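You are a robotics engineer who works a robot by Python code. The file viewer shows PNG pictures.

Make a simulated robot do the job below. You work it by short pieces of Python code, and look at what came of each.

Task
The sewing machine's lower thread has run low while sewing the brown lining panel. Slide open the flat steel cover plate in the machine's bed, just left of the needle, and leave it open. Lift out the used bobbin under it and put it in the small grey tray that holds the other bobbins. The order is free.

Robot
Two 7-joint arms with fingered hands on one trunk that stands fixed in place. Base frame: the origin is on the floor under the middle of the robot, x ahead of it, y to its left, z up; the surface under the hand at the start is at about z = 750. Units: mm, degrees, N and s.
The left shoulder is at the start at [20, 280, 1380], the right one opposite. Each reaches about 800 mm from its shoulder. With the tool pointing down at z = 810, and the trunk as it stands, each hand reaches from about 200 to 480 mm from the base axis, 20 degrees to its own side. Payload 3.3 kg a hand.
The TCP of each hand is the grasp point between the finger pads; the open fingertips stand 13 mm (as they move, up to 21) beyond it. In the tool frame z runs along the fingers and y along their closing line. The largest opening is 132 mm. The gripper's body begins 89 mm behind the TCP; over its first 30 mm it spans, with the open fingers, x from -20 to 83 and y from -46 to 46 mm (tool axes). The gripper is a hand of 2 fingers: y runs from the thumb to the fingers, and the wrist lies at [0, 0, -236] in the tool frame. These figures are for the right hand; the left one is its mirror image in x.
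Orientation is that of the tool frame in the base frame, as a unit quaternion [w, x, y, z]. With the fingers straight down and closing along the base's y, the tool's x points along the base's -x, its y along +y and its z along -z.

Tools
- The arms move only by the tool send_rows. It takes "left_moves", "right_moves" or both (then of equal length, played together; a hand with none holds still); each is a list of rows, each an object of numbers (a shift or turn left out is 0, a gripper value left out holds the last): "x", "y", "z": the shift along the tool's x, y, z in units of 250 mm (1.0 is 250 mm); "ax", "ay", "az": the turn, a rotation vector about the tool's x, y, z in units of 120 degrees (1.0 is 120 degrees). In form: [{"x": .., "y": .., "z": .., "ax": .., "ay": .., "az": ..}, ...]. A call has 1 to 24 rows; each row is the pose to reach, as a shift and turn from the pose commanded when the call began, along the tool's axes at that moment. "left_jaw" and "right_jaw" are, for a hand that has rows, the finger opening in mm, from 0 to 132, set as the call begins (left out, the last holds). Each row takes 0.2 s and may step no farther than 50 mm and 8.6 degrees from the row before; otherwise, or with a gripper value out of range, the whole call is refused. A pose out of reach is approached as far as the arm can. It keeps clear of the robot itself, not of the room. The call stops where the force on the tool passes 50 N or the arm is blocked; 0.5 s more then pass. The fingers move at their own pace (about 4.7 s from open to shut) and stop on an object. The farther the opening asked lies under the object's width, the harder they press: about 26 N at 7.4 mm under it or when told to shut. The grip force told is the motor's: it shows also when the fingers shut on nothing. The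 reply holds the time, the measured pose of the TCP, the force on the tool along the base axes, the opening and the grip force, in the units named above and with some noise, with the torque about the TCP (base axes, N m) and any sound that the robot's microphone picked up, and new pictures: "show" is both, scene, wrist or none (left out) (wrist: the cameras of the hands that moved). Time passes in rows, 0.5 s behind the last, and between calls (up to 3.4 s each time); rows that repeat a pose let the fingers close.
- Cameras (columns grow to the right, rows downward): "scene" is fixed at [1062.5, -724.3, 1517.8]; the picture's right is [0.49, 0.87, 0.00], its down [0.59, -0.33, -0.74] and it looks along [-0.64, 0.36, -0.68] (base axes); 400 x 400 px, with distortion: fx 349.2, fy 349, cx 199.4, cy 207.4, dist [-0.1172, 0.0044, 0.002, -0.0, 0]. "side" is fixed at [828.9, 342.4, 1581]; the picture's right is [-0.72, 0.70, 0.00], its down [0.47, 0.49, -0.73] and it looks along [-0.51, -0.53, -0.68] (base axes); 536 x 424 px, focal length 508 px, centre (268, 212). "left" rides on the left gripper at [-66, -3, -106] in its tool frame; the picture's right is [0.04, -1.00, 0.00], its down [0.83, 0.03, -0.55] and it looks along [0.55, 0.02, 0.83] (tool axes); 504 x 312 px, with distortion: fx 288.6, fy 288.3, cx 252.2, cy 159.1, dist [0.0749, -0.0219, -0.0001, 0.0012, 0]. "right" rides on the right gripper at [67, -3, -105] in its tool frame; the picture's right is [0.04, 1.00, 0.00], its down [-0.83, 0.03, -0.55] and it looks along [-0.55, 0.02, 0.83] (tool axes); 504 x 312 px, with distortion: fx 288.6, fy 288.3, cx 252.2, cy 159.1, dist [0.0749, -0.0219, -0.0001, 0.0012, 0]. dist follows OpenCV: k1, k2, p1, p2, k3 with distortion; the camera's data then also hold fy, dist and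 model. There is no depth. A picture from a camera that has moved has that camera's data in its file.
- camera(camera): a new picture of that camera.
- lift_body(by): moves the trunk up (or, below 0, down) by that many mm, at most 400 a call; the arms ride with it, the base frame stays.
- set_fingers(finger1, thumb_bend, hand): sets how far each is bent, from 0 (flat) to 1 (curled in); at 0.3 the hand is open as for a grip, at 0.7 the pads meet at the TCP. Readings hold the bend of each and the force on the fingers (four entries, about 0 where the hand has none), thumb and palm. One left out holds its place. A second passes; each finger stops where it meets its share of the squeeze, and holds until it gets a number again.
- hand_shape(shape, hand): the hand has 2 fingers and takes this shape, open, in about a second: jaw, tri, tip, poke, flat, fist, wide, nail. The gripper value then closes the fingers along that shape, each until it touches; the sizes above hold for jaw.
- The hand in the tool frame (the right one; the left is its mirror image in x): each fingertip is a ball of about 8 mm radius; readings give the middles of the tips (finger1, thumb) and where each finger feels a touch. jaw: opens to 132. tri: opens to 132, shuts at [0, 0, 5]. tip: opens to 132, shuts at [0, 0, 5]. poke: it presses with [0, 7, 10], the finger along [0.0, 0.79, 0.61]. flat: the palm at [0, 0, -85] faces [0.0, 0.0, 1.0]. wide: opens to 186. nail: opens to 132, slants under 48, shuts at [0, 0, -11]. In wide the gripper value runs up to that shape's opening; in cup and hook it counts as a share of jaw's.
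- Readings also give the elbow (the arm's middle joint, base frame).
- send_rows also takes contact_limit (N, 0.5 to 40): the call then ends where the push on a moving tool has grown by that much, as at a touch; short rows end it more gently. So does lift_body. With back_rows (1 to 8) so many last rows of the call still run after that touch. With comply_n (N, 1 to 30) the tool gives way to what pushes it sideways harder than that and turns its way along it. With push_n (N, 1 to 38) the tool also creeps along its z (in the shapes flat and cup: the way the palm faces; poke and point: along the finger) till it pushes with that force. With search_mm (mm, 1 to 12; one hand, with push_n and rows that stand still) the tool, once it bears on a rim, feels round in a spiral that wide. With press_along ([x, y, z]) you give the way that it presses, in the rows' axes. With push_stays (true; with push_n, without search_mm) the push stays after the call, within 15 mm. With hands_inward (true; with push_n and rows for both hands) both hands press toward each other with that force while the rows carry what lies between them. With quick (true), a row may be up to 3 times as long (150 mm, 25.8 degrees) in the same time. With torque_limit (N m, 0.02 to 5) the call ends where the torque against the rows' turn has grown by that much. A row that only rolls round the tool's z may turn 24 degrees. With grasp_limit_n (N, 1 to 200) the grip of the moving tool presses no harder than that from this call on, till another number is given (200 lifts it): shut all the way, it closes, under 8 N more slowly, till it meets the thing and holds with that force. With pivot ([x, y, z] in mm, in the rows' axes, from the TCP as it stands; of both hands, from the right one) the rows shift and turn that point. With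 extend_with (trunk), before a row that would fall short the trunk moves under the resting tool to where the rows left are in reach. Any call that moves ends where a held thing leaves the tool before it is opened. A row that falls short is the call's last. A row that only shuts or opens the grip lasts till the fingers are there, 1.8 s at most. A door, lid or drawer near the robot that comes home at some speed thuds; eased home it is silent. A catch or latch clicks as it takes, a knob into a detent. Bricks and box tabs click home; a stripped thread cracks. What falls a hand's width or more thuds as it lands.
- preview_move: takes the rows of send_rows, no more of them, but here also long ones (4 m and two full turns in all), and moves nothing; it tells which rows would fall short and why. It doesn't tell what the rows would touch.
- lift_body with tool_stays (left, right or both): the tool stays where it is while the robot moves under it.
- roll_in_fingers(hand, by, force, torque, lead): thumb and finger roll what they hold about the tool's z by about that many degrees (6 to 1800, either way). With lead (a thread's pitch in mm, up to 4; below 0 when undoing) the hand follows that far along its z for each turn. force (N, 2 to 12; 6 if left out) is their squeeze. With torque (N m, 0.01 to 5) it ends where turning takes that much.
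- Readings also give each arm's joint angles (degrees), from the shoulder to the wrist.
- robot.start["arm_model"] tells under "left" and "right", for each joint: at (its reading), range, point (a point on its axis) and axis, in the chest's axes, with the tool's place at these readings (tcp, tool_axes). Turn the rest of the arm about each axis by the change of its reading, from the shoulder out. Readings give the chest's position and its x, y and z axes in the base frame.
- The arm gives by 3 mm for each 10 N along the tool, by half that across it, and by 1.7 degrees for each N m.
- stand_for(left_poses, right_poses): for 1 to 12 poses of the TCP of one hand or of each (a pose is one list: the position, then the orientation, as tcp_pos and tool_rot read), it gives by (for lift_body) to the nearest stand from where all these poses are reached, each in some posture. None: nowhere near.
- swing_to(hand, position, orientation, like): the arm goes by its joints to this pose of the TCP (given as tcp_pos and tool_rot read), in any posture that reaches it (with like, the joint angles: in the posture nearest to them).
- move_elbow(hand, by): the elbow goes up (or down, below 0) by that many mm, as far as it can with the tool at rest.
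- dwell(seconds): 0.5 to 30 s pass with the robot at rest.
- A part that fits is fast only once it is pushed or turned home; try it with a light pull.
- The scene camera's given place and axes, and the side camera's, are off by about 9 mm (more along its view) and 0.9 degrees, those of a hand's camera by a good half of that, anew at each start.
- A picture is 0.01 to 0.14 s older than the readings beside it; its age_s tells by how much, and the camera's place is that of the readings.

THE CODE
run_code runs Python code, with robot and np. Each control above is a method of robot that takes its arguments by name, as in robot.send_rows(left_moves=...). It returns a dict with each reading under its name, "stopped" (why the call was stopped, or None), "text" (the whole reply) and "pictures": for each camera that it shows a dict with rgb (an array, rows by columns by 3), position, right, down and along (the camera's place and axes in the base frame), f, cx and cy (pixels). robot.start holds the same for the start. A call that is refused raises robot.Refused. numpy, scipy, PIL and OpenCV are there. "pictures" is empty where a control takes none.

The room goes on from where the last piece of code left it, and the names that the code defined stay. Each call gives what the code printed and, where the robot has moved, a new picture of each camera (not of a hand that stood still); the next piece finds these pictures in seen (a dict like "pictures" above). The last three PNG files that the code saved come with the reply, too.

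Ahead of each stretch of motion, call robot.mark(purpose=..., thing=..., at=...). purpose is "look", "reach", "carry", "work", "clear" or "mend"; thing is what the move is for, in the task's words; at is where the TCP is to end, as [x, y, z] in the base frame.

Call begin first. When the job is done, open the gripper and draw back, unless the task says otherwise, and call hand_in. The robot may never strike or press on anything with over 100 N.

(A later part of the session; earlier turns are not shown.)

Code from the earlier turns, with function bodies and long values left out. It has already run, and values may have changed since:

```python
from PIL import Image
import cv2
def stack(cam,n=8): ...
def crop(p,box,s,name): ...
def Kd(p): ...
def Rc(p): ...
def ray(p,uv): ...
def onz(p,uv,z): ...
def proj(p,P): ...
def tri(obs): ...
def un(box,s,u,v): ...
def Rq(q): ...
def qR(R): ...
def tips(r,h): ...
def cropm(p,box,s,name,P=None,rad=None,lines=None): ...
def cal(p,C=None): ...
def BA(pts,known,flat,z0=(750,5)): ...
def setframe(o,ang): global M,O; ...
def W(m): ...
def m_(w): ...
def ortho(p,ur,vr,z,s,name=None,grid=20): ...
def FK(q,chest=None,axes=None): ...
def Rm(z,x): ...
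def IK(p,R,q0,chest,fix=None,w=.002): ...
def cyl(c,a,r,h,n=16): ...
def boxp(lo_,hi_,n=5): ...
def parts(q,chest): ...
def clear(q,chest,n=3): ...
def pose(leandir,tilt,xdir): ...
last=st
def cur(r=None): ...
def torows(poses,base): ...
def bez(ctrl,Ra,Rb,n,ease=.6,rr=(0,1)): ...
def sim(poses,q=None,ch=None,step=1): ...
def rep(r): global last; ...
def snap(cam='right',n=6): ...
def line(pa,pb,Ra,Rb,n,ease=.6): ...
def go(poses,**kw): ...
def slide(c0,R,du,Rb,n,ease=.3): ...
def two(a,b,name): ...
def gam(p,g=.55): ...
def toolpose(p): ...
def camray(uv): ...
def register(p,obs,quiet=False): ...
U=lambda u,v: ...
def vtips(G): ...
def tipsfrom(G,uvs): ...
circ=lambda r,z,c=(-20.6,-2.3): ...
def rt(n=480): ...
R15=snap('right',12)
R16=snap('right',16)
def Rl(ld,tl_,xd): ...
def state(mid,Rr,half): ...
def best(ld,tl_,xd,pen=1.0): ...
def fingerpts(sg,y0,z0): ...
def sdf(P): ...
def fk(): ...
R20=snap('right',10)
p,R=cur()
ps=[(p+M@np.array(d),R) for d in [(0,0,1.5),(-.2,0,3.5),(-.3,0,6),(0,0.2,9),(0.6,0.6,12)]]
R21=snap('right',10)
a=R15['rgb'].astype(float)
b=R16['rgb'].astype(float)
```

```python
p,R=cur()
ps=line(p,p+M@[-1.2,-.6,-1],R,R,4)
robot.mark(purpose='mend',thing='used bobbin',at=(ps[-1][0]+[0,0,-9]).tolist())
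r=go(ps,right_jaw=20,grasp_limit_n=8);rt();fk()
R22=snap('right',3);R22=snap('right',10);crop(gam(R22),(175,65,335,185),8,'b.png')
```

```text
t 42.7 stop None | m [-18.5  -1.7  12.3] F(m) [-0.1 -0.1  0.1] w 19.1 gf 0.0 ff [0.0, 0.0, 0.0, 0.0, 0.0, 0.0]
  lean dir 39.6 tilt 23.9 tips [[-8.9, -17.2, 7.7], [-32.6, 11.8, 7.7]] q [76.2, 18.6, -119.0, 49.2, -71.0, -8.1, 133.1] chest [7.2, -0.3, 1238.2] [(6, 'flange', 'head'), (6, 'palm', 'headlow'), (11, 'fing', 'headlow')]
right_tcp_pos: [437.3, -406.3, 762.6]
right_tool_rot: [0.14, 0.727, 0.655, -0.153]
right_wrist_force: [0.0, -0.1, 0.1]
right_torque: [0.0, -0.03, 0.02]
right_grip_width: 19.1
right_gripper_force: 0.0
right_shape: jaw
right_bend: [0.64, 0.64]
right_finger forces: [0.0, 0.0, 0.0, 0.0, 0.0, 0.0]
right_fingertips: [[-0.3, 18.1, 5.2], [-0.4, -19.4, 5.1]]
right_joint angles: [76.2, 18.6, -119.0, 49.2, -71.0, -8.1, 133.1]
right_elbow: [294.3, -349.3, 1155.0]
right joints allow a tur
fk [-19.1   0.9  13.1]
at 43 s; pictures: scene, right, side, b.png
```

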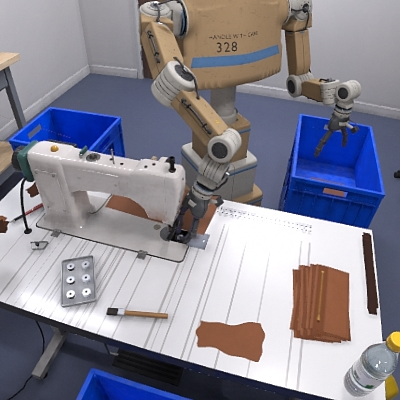

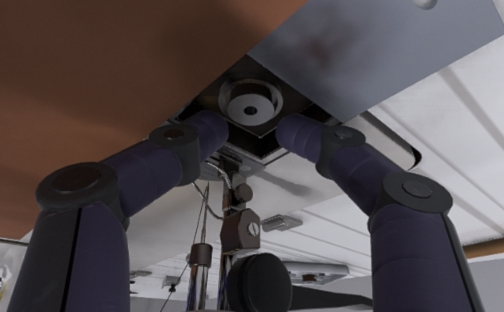

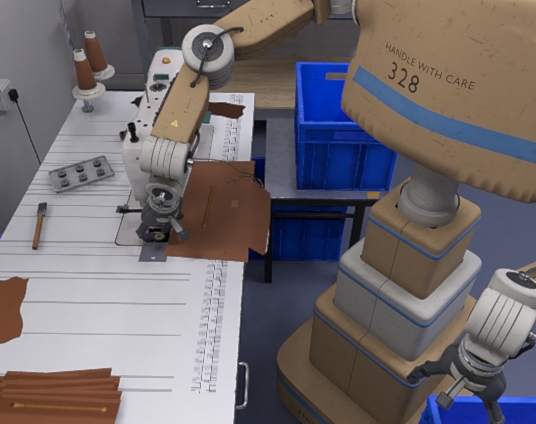

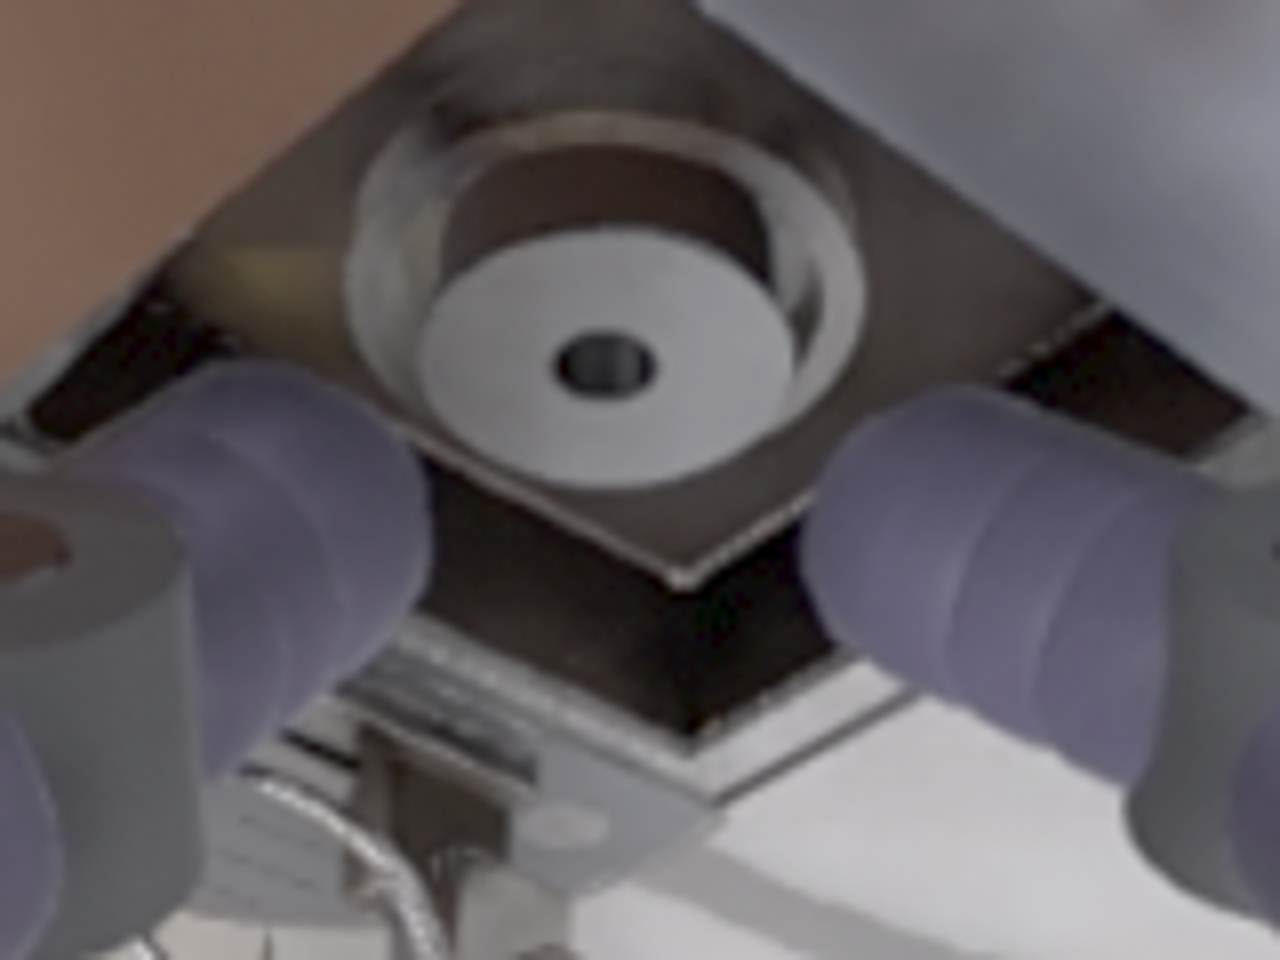

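```python
p,R=cur();ey=R[:,1].copy();ey[2]=0
ps=[(p+a*ey+[0,0,z],R) for a,z in [(-.4,-2),(-.7,-4.5),(-.7,-7),(-.7,-8.7),(-.7,-10),(-.7,-11),(-.7,-11.8)]]
robot.mark(purpose='mend',thing='used bobbin',at=ps[-1][0].tolist())
r=go(ps,contact_limit=10);rt();fk()
R23=snap('right',3);R23=snap('right',10);crop(gam(R23),(175,65,335,185),8,'b.png')
D23=snap('side',16);S23=snap('scene',16)
Tr=tips(last,'right')
two(cropm(gam(cal(S23),.6),(165,215,205,255),16,None,Tr,8),cropm(gam(cal(D23),.6),(135,212,175,252),16,None,Tr,8),'a.png')
```

```text
t 44.3 stop None | m [-18.8  -1.    1.6] F(m) [-2.6 -1.6  7.4] w 19.9 gf 0.1 ff [4.9, 0.0, 0.1, 0.1, 3.5, 0.0]
  lean dir 39.9 tilt 24.3 tips [[-9.2, -15.4, -2.9], [-30.7, 12.4, -2.1]] q [74.5, 17.5, -119.4, 46.3, -69.6, -7.8, 132.1] chest [6.9, -0.3, 1239.1] [(6, 'palm', 'headlow'), (7, 'flange', 'head'), (12, 'fing', 'lever')]
right_tcp_pos: [436.6, -406.1, 751.9]
right_tool_rot: [0.143, 0.727, 0.653, -0.154]
right_wrist_force: [-0.7, -3.0, 7.4]
right_torque: [0.03, -0.04, -0.03]
right_grip_width: 19.9
right_gripper_force: 0.1
right_shape: jaw
right_bend: [0.65, 0.64]
right_finger forces: [4.9, 0.0, 0.1, 0.1, 3.5, 0.0]
right_fingertips: [[0.4, 17.2, 4.9], [0.8, -17.9, 3.6]]
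right_touch: [[4.6, 28.7, 0.7], [4.9, -21.7, 8.3]]
right_joint angles: [74.5, 17.5, -119.4, 46.3, -69.6, -7.8, 132.1]
right_el
fk [-20.1   0.9   3.5]
at 44 s; pictures: scene, right, side, b.png, a.png
```

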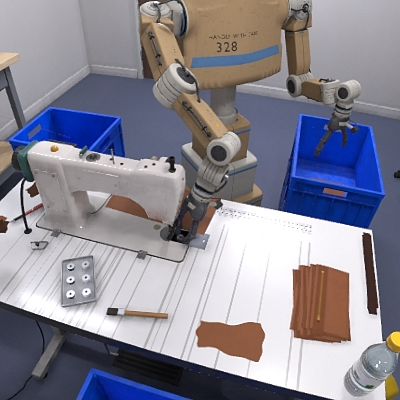

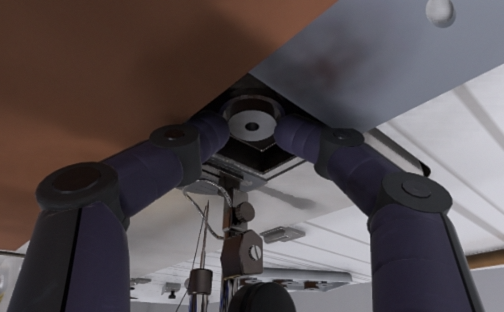

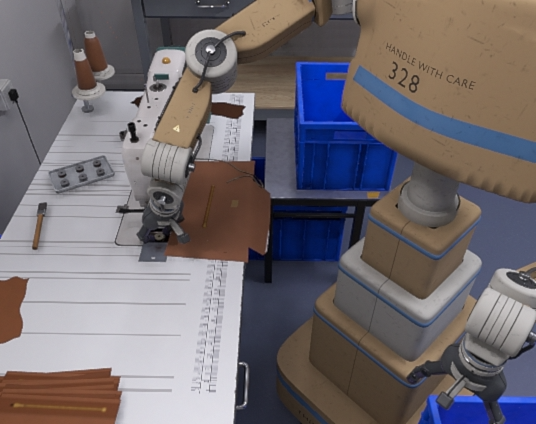

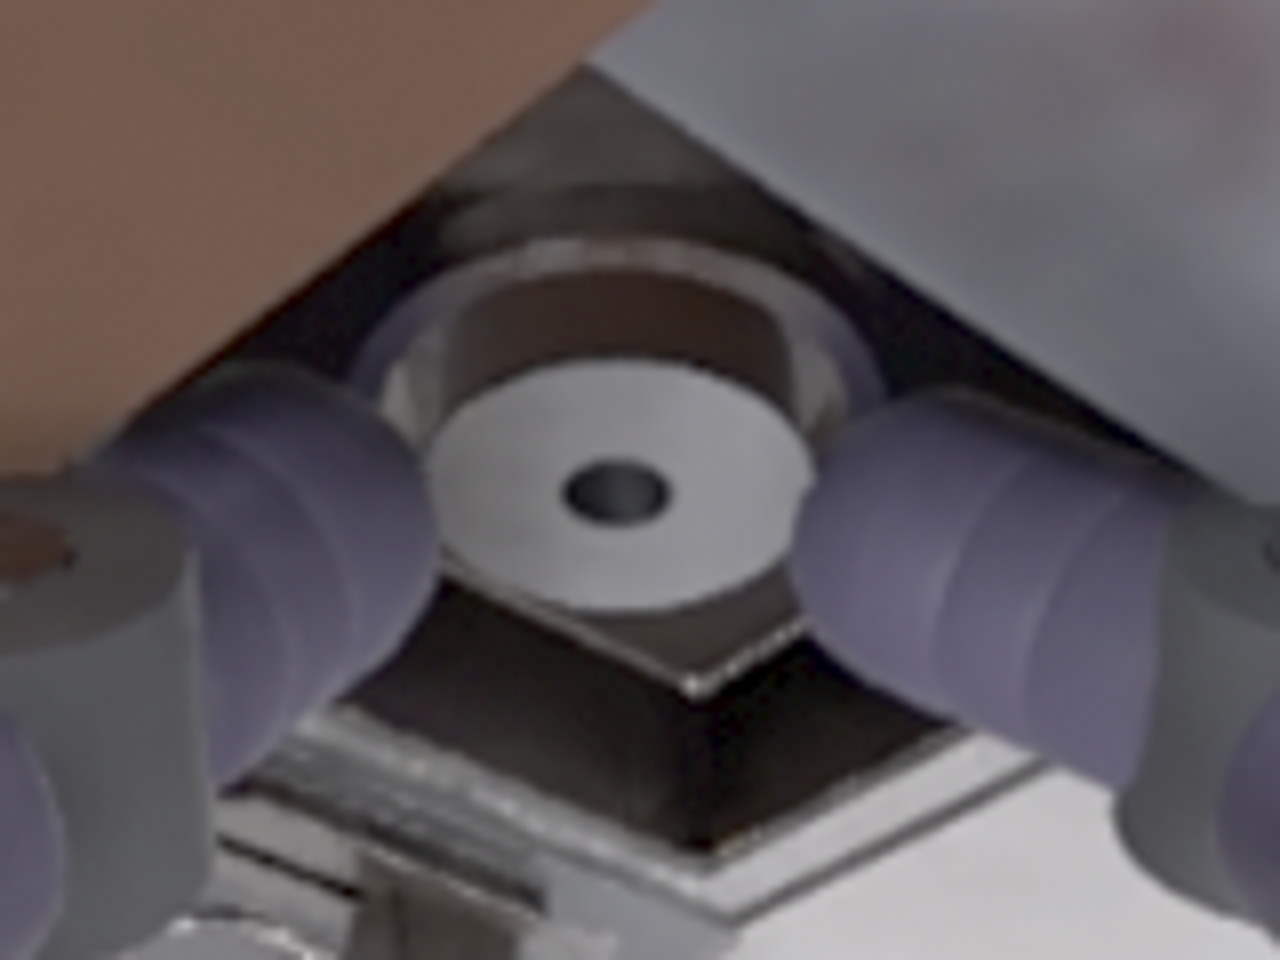

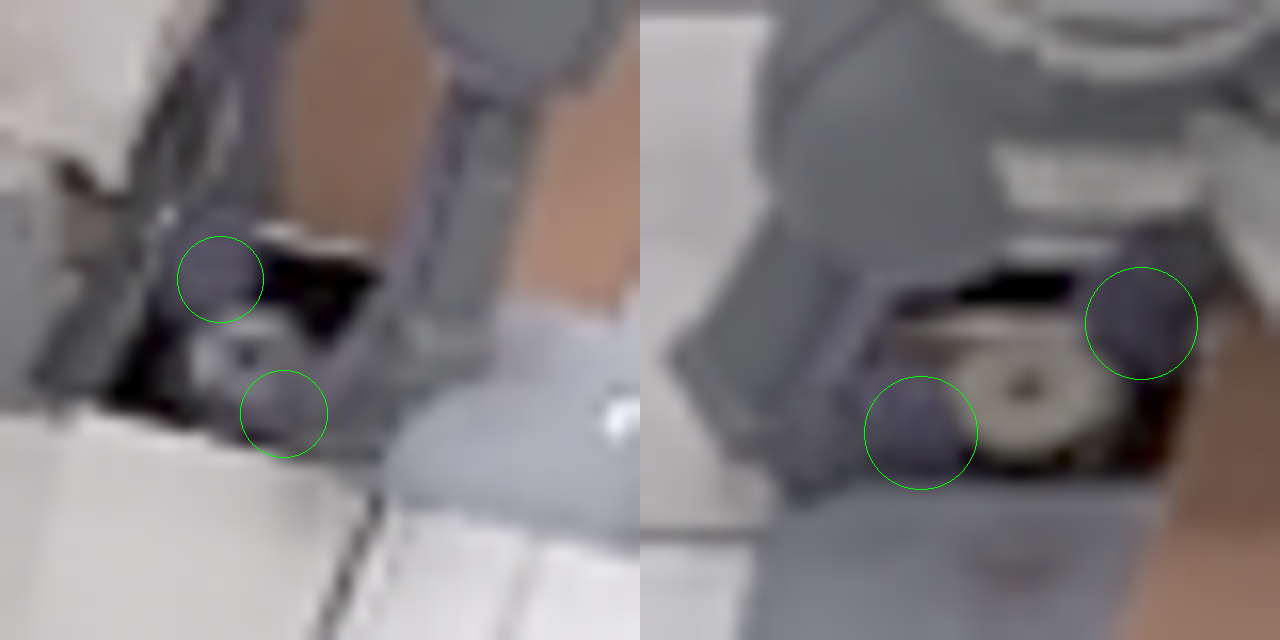

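```python
p,R=cur()
robot.mark(purpose='mend',thing='used bobbin',at=p.tolist())
r=go([(p,R)]*3,right_jaw=0,grasp_limit_n=1.5);rt();fk()
R24=snap('right',3);R24=snap('right',10);crop(gam(R24),(175,65,335,185),8,'b.png')
```

```text
t 45.3 stop None | m [-19.   -0.5   0.8] F(m) [-1.1 -0.8  7. ] w 18.6 gf 1.2 ff [7.3, 0.1, 0.1, 0.1, 3.5, 0.1]
  lean dir 40.3 tilt 24.3 tips [[-11.1, -14.2, -3.5], [-31.1, 10.5, -2.8]] q [74.5, 17.4, -119.5, 46.1, -69.6, -7.8, 132.1] chest [6.9, -0.2, 1239.0] [(6, 'palm', 'headlow'), (7, 'flange', 'head'), (12, 'fing', 'lever')]
right_tcp_pos: [436.1, -405.9, 751.1]
right_tool_rot: [0.144, 0.727, 0.653, -0.153]
right_wrist_force: [-0.2, -1.3, 7.0]
right_mean force: [-0.55, -1.91, 7.83]
right_torque: [-0.01, -0.15, -0.03]
right_grip_width: 18.6
right_gripper_force: 1.2
right_shape: jaw
right_bend: [0.66, 0.64]
right_finger forces: [7.3, 0.1, 0.1, 0.1, 3.5, 0.1]
right_fingertips: [[-0.4, 15.6, 5.1], [-0.8, -16.2, 4.1]]
right_touch: [[4.8, 21.1, 2.9], [2.1, -13.2, 8.8]]
right_joint angles: [74.5, 17.4, 
fk [-20.1   0.2   3.7]
at 45 s; pictures: scene, side, b.png
```

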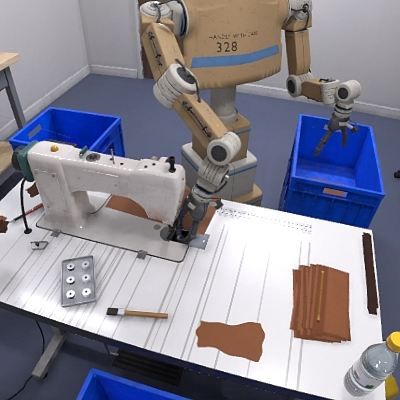

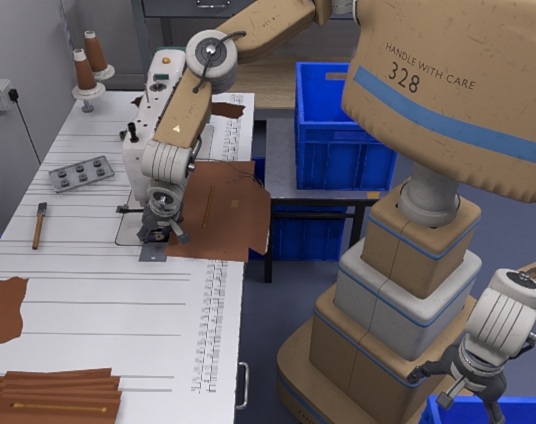

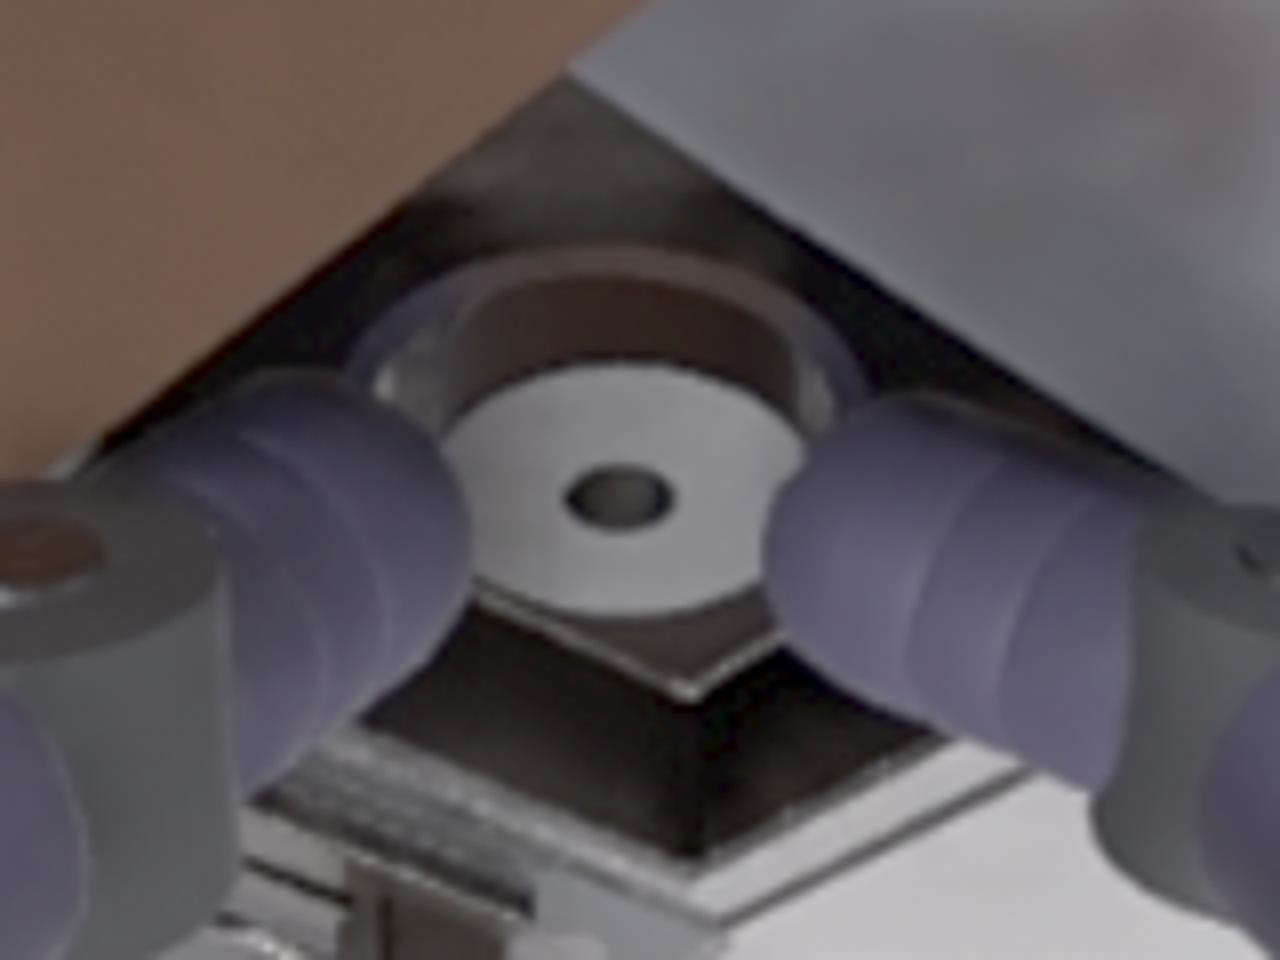

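```python
p,R=cur()
robot.mark(purpose='carry',thing='used bobbin',at=W([-237,-215,14]).tolist())
ps=[(p+M@np.array(d),R) for d in [(-.1,-.1,1),(-.3,-.2,2),(-.4,-.3,3),(-.4,-.3,4),(-.4,-.3,5)]]
r=go(ps,show='wrist');rt();fk()
fr=[r['pictures']['right']]+[robot.camera(camera='right')['pictures']['right'] for i in range(5)]
def sheet(fr,name,box=(200,85,305,160),s=4):
    ims=[cropm(gam(f),box,s,None) for f in fr];w,h=ims[0].size
    im=Image.new('RGB',(3*w,h*((len(ims)+2)//3)))
    for i,x in enumerate(ims): im.paste(x,(i%3*w,i//3*h))
    im.save(name)
sheet(fr,'a.png')
R25=snap('right',10);crop(gam(R25),(175,65,335,185),8,'b.png')
```

```text
t 46.4 stop None | m [-20.6  -1.6   3.1] F(m) [ 0.4 -0.8 -0.2] w 18.2 gf 1.7 ff [1.3, 0.0, 0.1, 0.1, 0.6, 0.0]
  lean dir 39.8 tilt 24.0 tips [[-12.7, -15.2, -1.3], [-32.7, 9.4, -0.4]] q [74.9, 18.3, -119.1, 47.7, -70.0, -8.2, 132.4] chest [7.6, -0.2, 1238.5] [(5, 'flange', 'head'), (5, 'palm', 'headlow'), (10, 'fing', 'lever')]
right_tcp_pos: [435.7, -407.8, 753.4]
right_tool_rot: [0.141, 0.727, 0.655, -0.153]
right_wrist_force: [0.9, -0.3, -0.2]
right_torque: [0.02, -0.02, 0.04]
right_grip_width: 18.2
right_gripper_force: 1.7
right_shape: jaw
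right_bend: [0.65, 0.65]
right_finger forces: [1.3, 0.0, 0.1, 0.1, 0.6, 0.0]
right_fingertips: [[-0.4, 15.6, 5.1], [-0.8, -16.2, 4.1]]
right_touch: [[2.6, 11.7, 9.7], [1.0, -9.5, 7.5]]
right_joint angles: [74.9, 18.3, -119.1, 47.7, -70.0, -8.2, 132.4]
right_el
fk [-21.9   1.    4.8]
at 46 s; pictures: scene, side, a.png, b.png
```

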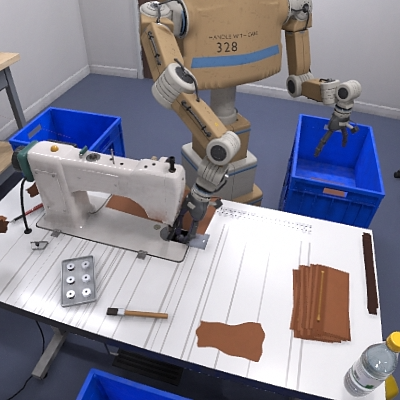

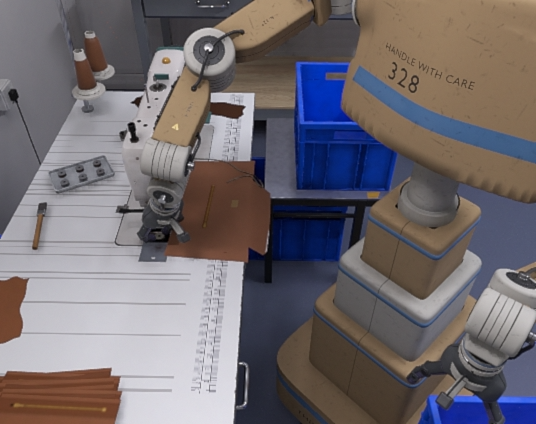

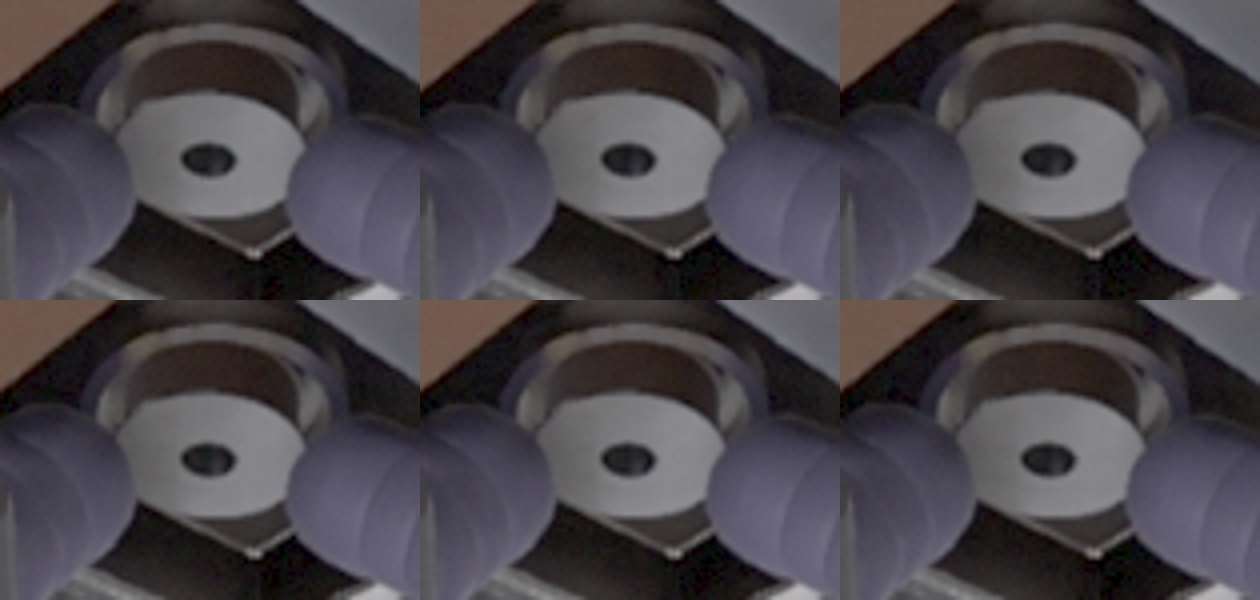

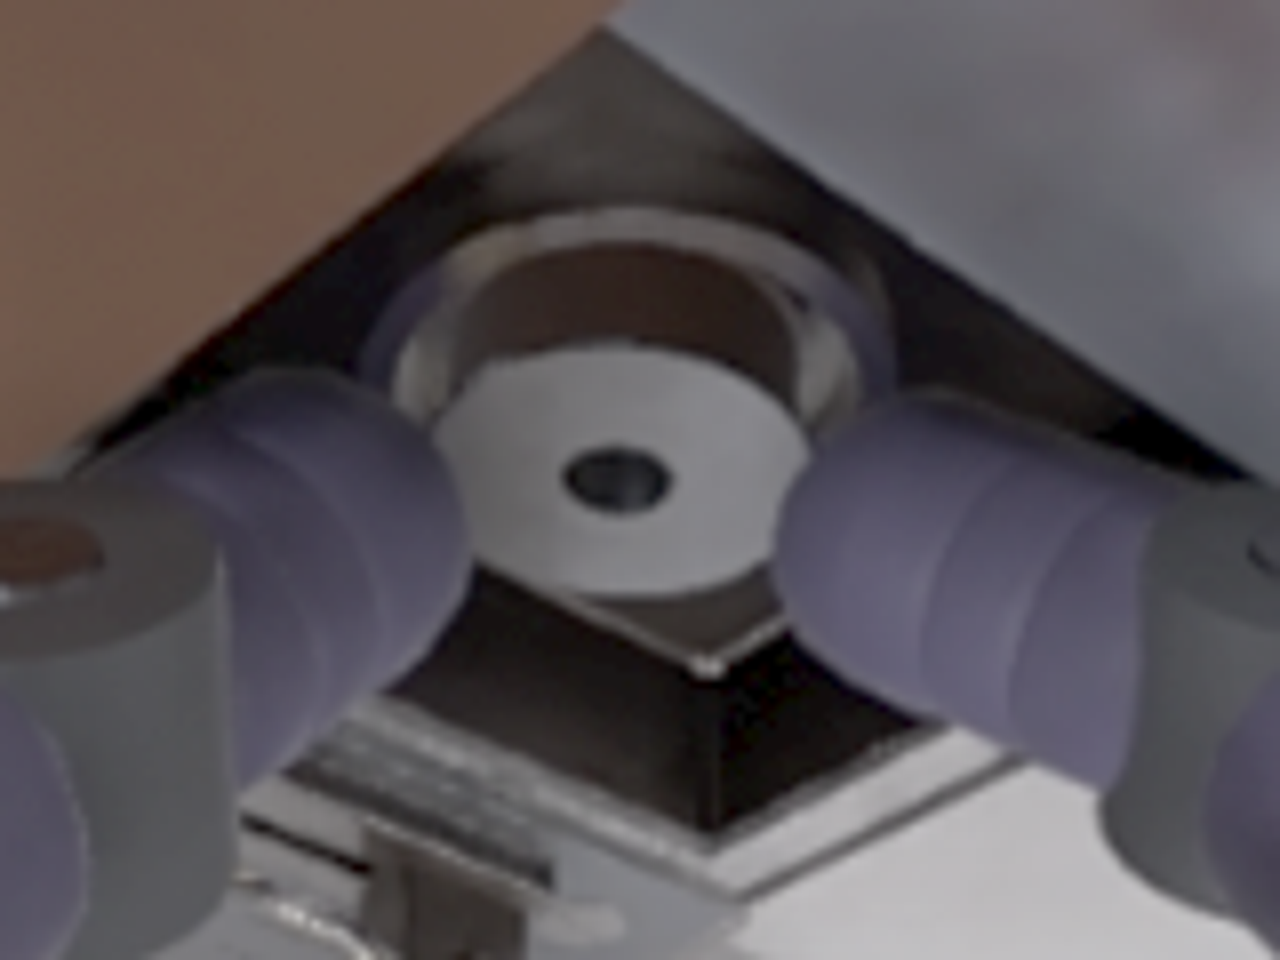

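```python
p,R=cur()
ps=[(p+M@np.array(d),R) for d in [(.4,-.1,1.3),(.8,-.2,3),(1.1,-.2,5)]]
r=go(ps,show='wrist');rt();fk()
fr=[r['pictures']['right']]+[robot.camera(camera='right')['pictures']['right'] for i in range(5)]
sheet(fr,'a.png')
R26=snap('right',10);crop(gam(R26),(175,65,335,185),8,'b.png')
```

```text
t 47.4 stop stopped in row 3 (right hand): the held thing left the tool; the commanded pose is now the measured one | m [-18.5  -0.5   7.3] F(m) [0.1 0.  0. ] w 10.2 gf 0.0 ff [0.0, 0.1, 0.0, 0.1, 0.1, 0.0]
  lean dir 39.8 tilt 24.0 tips [[-12.4, -12.0, 2.7], [-28.9, 9.0, 2.9]] q [75.6, 18.4, -118.8, 48.3, -70.7, -8.2, 132.6] chest [7.5, -0.1, 1238.5] [(6, 'flange', 'head'), (6, 'palm', 'headlow'), (12, 'fing', 'headlow')]
right_tcp_pos: [436.5, -405.5, 757.6]
right_tool_rot: [0.141, 0.727, 0.655, -0.153]
right_wrist_force: [0.1, 0.1, 0.0]
right_torque: [0.03, -0.01, -0.02]
right_grip_width: 10.2
right_gripper_force: 0.0
right_shape: jaw
right_bend: [0.67, 0.67]
right_finger forces: [0.0, 0.1, 0.0, 0.1, 0.1, 0.0]
right_fingertips: [[-0.4, 12.7, 5.3], [-0.1, -14.0, 4.8]]
right_joint angles: [75.6, 18.4, -118.8, 48.3, -70.7, -8.2, 132.6]
right_elbow: [294.9, -347.9, 1150.9]
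right joints allow a t
fk [-19.5   0.8  10.1]
at 48 s; pictures: scene, right, side, a.png, b.png
```

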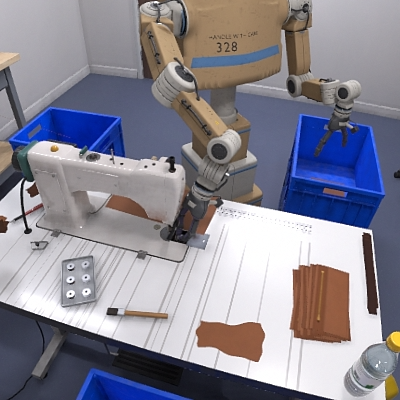

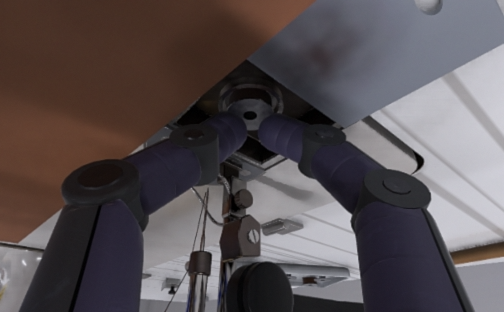

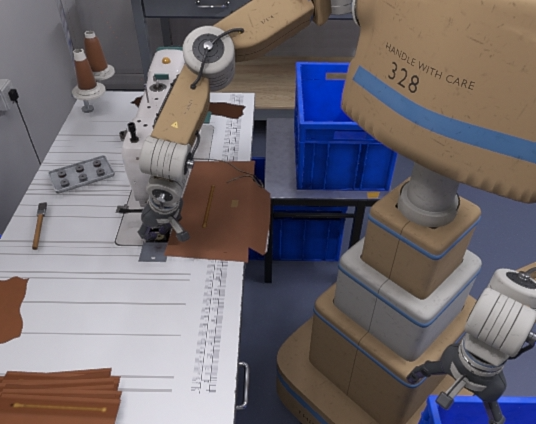

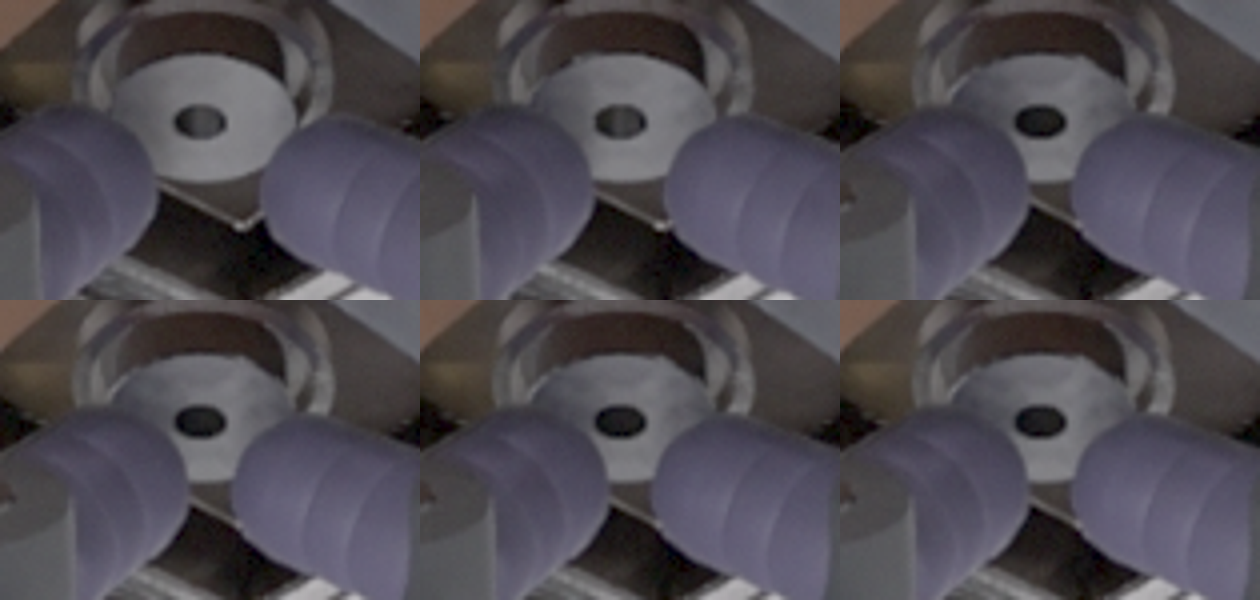

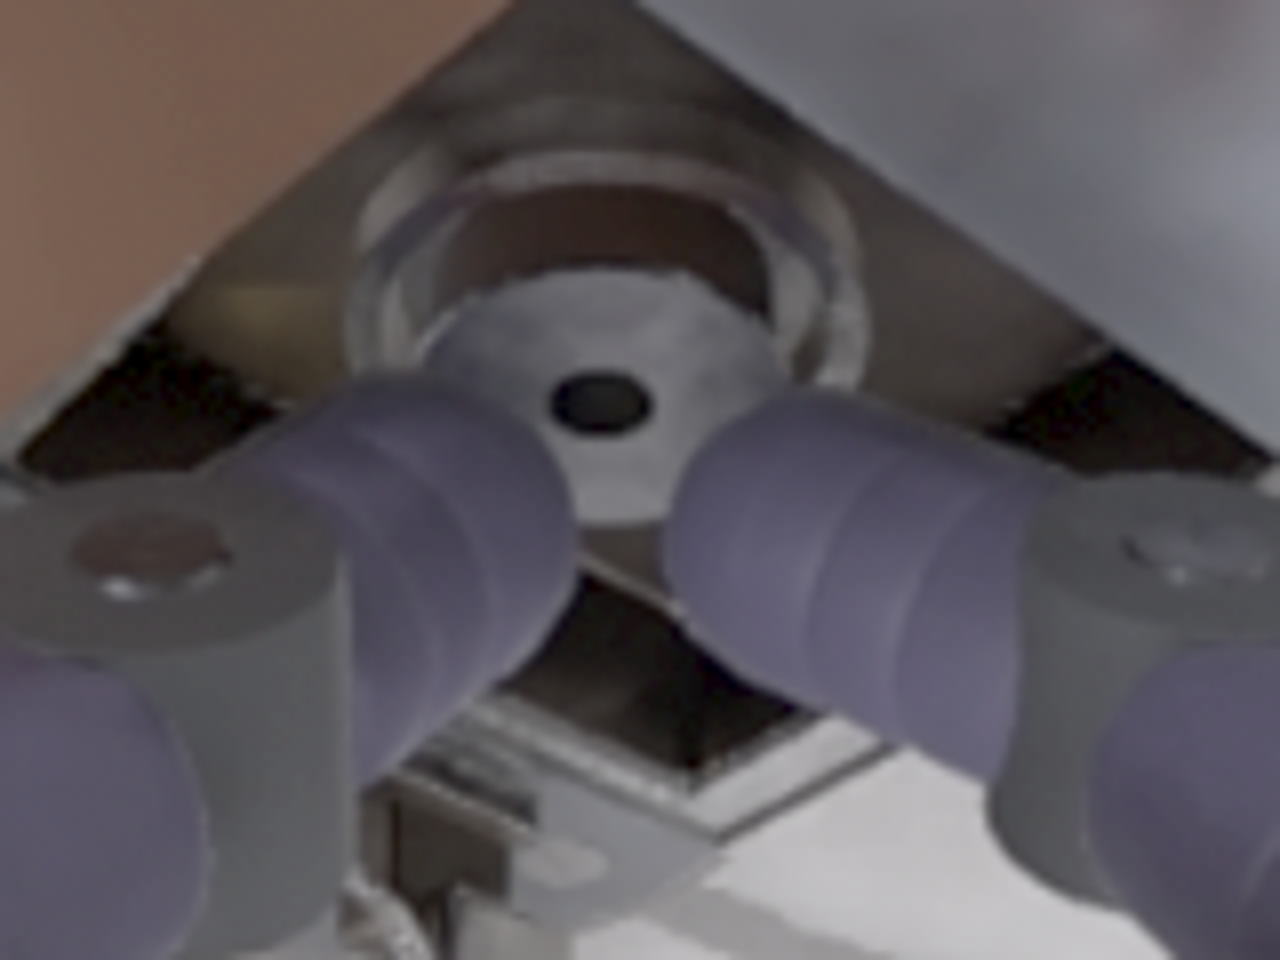

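```python
p,R=cur()
tgt=p+M@[11,9,25]
robot.mark(purpose='mend',thing='used bobbin',at=tgt.tolist())
r=go(bez([p,p+[0,0,12],tgt],R,R,4),right_jaw=30,grasp_limit_n=8)
r=robot.hand_shape(shape='nail',hand='right');rep(r);rt()
p,R=cur()
log=[]
for i in range(4):
    if abs(last['right_grip_width']-28)<2.5: break
    r=go([(p,R)],right_jaw=28);log.append(r['right_fingertips'])
rt();fk();print(log)
R27=snap('right',5);R27=snap('right',10);crop(gam(R27),(175,65,335,185),8,'b.png');crop(gam(R27,.7),(0,0,504,312),2.5,'c.png')
D27=snap('side',16);S27=snap('scene',16)
two(cropm(gam(cal(S27),.6),(165,190,225,250),10,None),cropm(gam(cal(D27),.6),(130,200,190,260),10,None),'a.png')
```

```text
t 49.0 stop None | m [-6.8  8.3 33.1] F(m) [-0.1 -0.1  0.7] w 30.6 gf 0.1 ff [0.0, 0.1, 0.1, 0.0, 0.0, 0.0]
  lean dir 39.6 tilt 24.1 tips [[6.2, -11.3, 28.7], [-22.8, 24.3, 28.7]] q [78.7, 19.0, -116.3, 54.0, -75.5, -9.6, 136.1] chest [7.6, 0.0, 1238.5] [(16, 'palm', 'head'), (17, 'fing', 'headlow'), (18, 'flange', 'head')]
t 49.9 stop None | m [-8.2  8.  33.3] F(m) [-0.4  0.6  0.7] w 124.6 gf 0.0 ff [0.0, 0.1, 0.0, 0.1, 0.1, 0.0]
  lean dir 39.6 tilt 23.9 tips [[36.2, -50.5, 28.1], [-56.2, 64.1, 28.2]] q [78.8, 19.0, -116.3, 54.0, -75.5, -9.6, 136.1] chest [7.5, -0.1, 1238.5] [(16, 'fing', 'headlow'), (16, 'palm', 'head'), (19, 'flange', 'head')]
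right_tcp_pos: [437.7, -392.2, 783.6]
right_tool_rot: [0.14, 0.727, 0.655, -0.153]
right_wrist_force: [-0.7, 0.1, 0.7]
right_torque: [0.0, 0.04, 0.01]
right_grip_width: 124.6
right_gripper_force: 0.0
right_shape: nail
right_bend: [0.31, 0.33]
right_finger forces: [0.0, 0.1, 0.0, 0.1, 0.1, 0.0]
right_fingertips: [[-0.1, 73.4, 6.0], [0.3, -73.8, 5.2]]
right_joint angles: [78.8, 19.0, -116.3, 54.0, -75.5, -9.6, 136.1]
right_elbow: [296.4, -349.6, 1170.4]
trunk travel left (down,
t 52.5 stop None | m [-8.2  8.  33.3] F(m) [-0.1  0.4  0. ] w 26.2 gf 0.0 ff [0.0, 0.1, 0.0, 0.0, 0.0, 0.1]
  lean dir 39.6 tilt 23.9 tips [[7.9, -5.5, 43.1], [-18.7, 28.0, 42.3]] q [78.8, 19.0, -116.3, 54.0, -75.5, -9.6, 136.1] chest [7.5, -0.1, 1238.5] [(16, 'fing', 'headlow'), (16, 'palm', 'head'), (19, 'flange', 'head')]
right_tcp_pos: [437.7, -392.2, 783.6]
right_tool_rot: [0.14, 0.727, 0.655, -0.153]
right_wrist_force: [-0.4, 0.2, 0.0]
right_mean force: [-0.05, -0.19, -0.04]
right_torque: [0.01, 0.0, 0.04]
right_grip_width: 26.2
right_gripper_force: 0.0
right_shape: nail
right_bend: [0.68, 0.51]
right_finger forces: [0.0, 0.1, 0.0, 0.0, 0.0, 0.1]
right_fingertips: [[-0.3, 20.7, -10.5], [0.4, -22.1, -10.1]]
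right_joint angles: [78.8, 19.0, -116.3, 54.0, -75.5, -9.6, 136.1]
right_elbow: [296.
fk [-7.5 11.3 35.5]
[[[-0.3, 20.7, -10.5], [0.4, -22.1, -10.1]]]
at 52 s; pictures: scene, right, side, b.png, c.png, a.png
```

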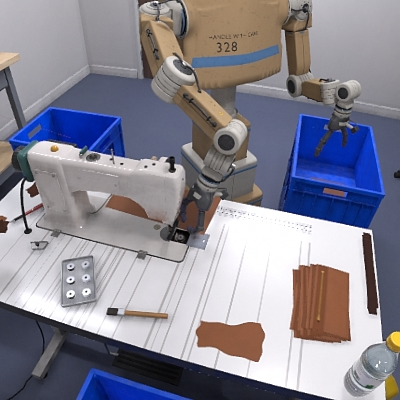

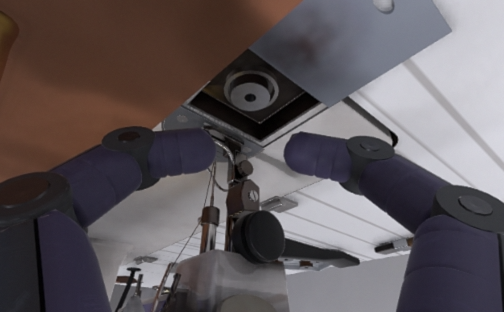

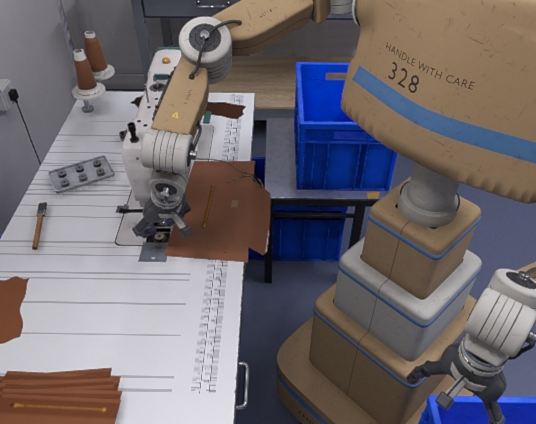

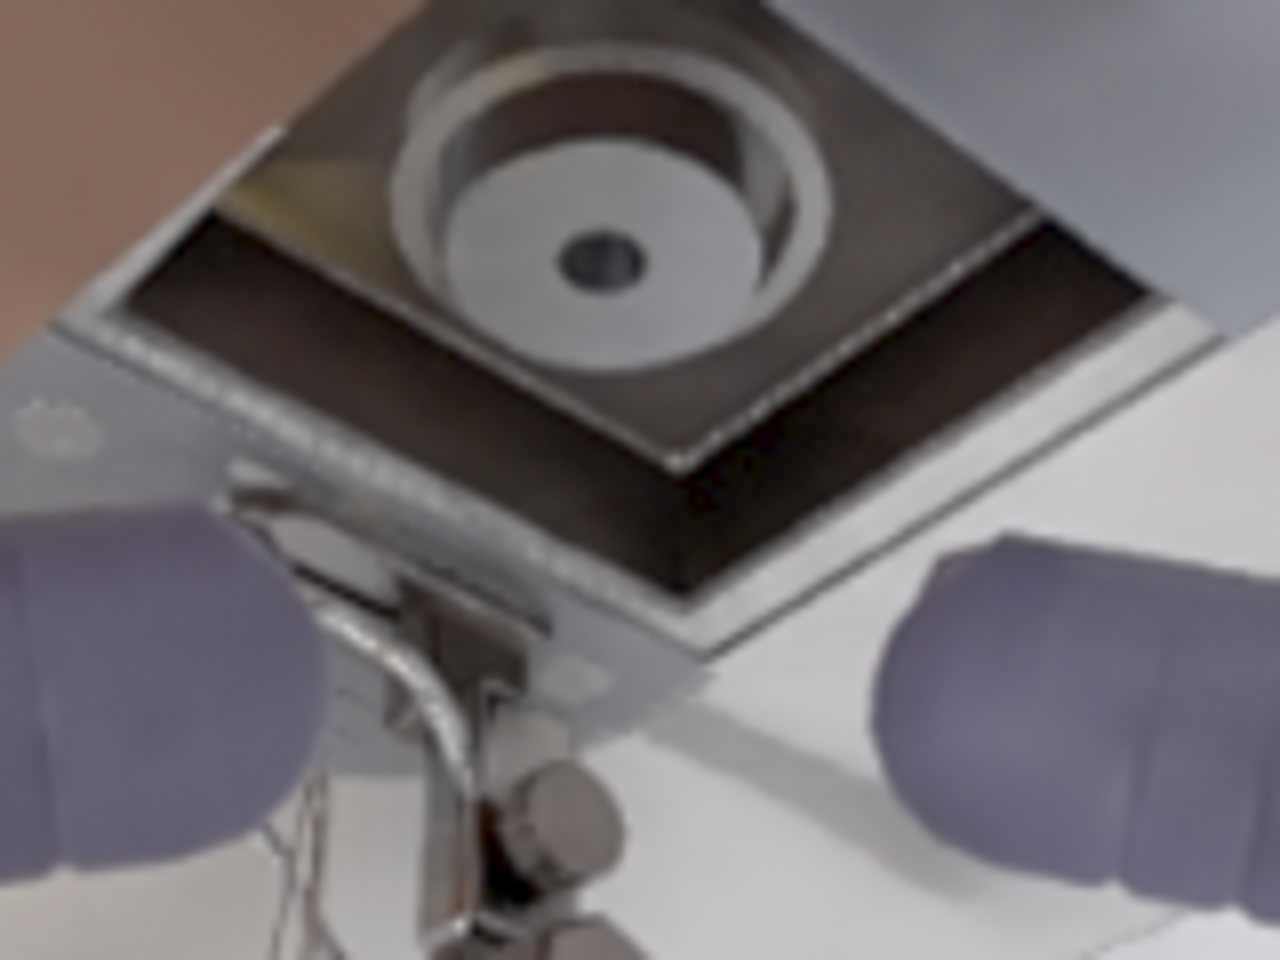

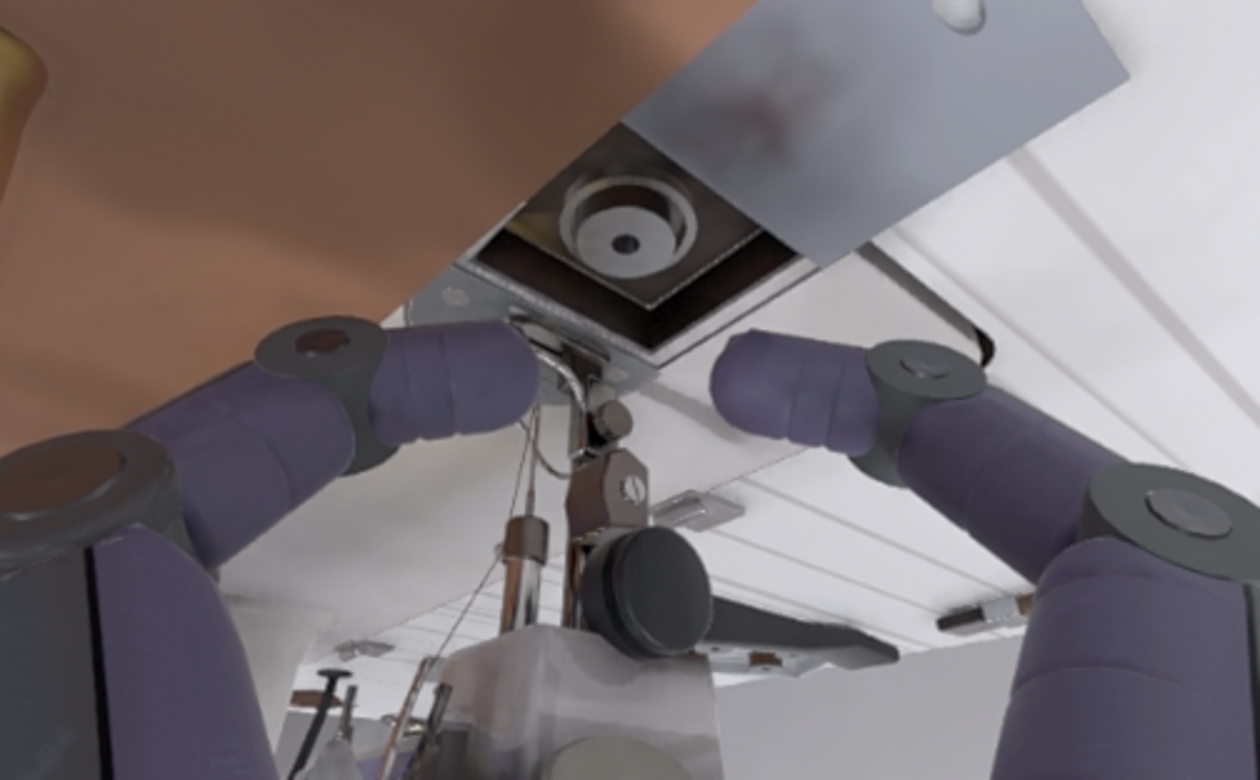

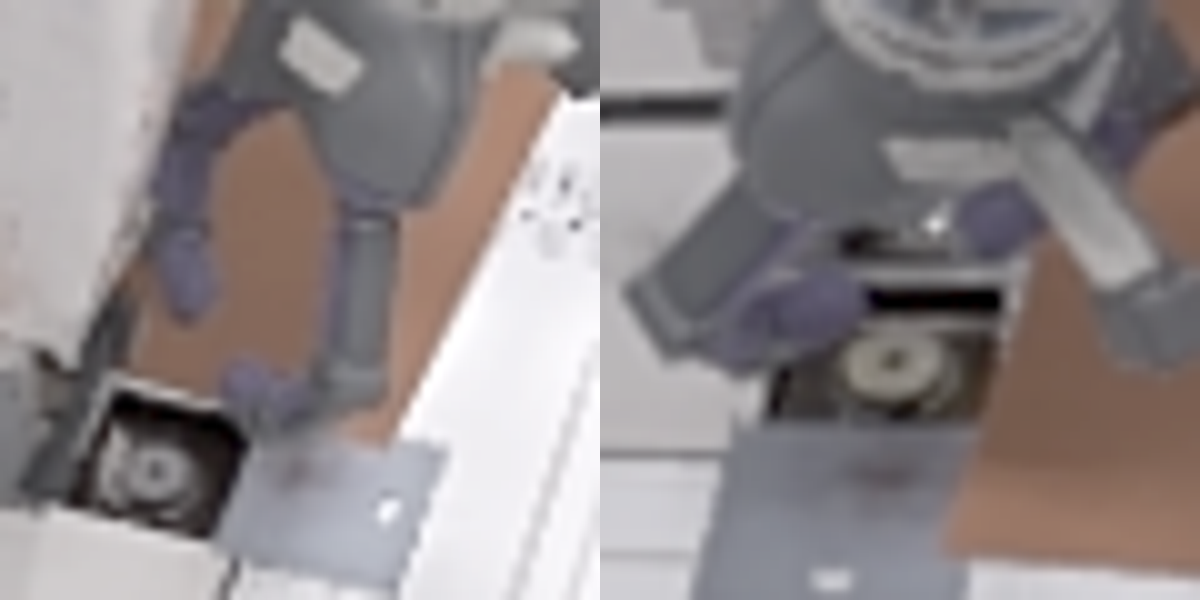

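```python
c=cal(R27);pt,Rt=toolpose(R27)
for uv in [(924,365),(322,341),(1188,512)]:
    o,v=ray(c,U(*uv));o=Rt.T@(o-pt)+[0,0,-2];v=Rt.T@v;print(o+v*(10.5-o[0])/v[0])
def fkp(): return FK(last['right_joint angles'],last['chest position'],last['chest axes'])[0]
tn=np.array([0,-.6,-10.4]);RG=pose(39.3,26,39.3)
p,R=cur()
c_now=fkp()+R@tn
c_goal=W([-21.1,1.1,3.9+9])
c0=p+R@tn
ps=[(c-Rr@tn,Rr) for c,Rr in line(c0,c0+c_goal-c_now,R,RG,6)]
sim(ps+[(ps[-1][0]+[0,0,-10],RG)],step=5)
robot.mark(purpose='mend',thing='used bobbin',at=(ps[-1][0]+[0,0,-9]).tolist())
r=go(ps,right_jaw=16,contact_limit=4);rt();print(m_(fkp()+cur()[1]@tn))
R28=snap('right',4);R28=snap('right',10);crop(gam(R28),(175,80,335,200),8,'b.png')
D28=snap('side',16);S28=snap('scene',16)
two(cropm(gam(cal(S28),.6),(160,205,210,255),12,None),cropm(gam(cal(D28),.6),(130,205,180,255),12,None),'a.png')
```

```text
[ 10.5  37.2 -21.9]
[ 10.5 -43.1 -20.2]
[ 10.5  53.9 -49.4]
0 [-10.1   6.5  29.8] [  77.   18. -117.   51.  -74.   -9.  134.] 0.0 [(13, 'flange', 'head'), (13, 'palm', 'headmid')]
5 [-25.   -5.5   1.4] [  73.   16. -121.   42.  -70.   -7.  130.] 0.0 [(6, 'fing', 'bar'), (6, 'flange', 'head')]
6 [-25.   -5.5  -8.6] [  71.   14. -122.   38.  -69.   -6.  129.] 0.0 [(6, 'fing', 'bar'), (6, 'flange', 'headmid')]
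t 54.5 stop None | m [-24.   -7.2  -0.1] F(m) [0.6 0.2 0.6] w 16.1 gf 0.0 ff [0.1, 0.1, 0.0, 0.0, 0.0, 0.1]
  lean dir 38.8 tilt 25.9 tips [[-10.6, -16.4, 9.8], [-29.9, 8.6, 10.7]] q [73.5, 16.3, -119.3, 43.0, -70.5, -8.3, 130.5] chest [7.6, -0.1, 1238.5] [(2, 'palm', 'headlow'), (8, 'flange', 'head'), (9, 'fing', 'lever')]
right_tcp_pos: [437.3, -414.1, 750.2]
right_tool_rot: [0.149, 0.725, 0.652, -0.167]
right_wrist_force: [0.3, 0.6, 0.6]
right_torque: [0.0, -0.02, -0.01]
right_grip_width: 16.1
right_gripper_force: 0.0
right_shape: nail
right_bend: [0.71, 0.55]
right_finger forces: [0.1, 0.1, 0.0, 0.0, 0.0, 0.1]
right_fingertips: [[-0.2, 15.5, -10.9], [0.1, -16.0, -12.0]]
right_joint angles: [73.5, 16.3, -119.3, 43.0, -70.5, -8.3, 130.5]
right_elbow: [290.6, -335.6, 1137.5]
right joints allow 
[-22.4  -0.4  11.3]
at 54 s; pictures: scene, right, side, b.png, a.png
```

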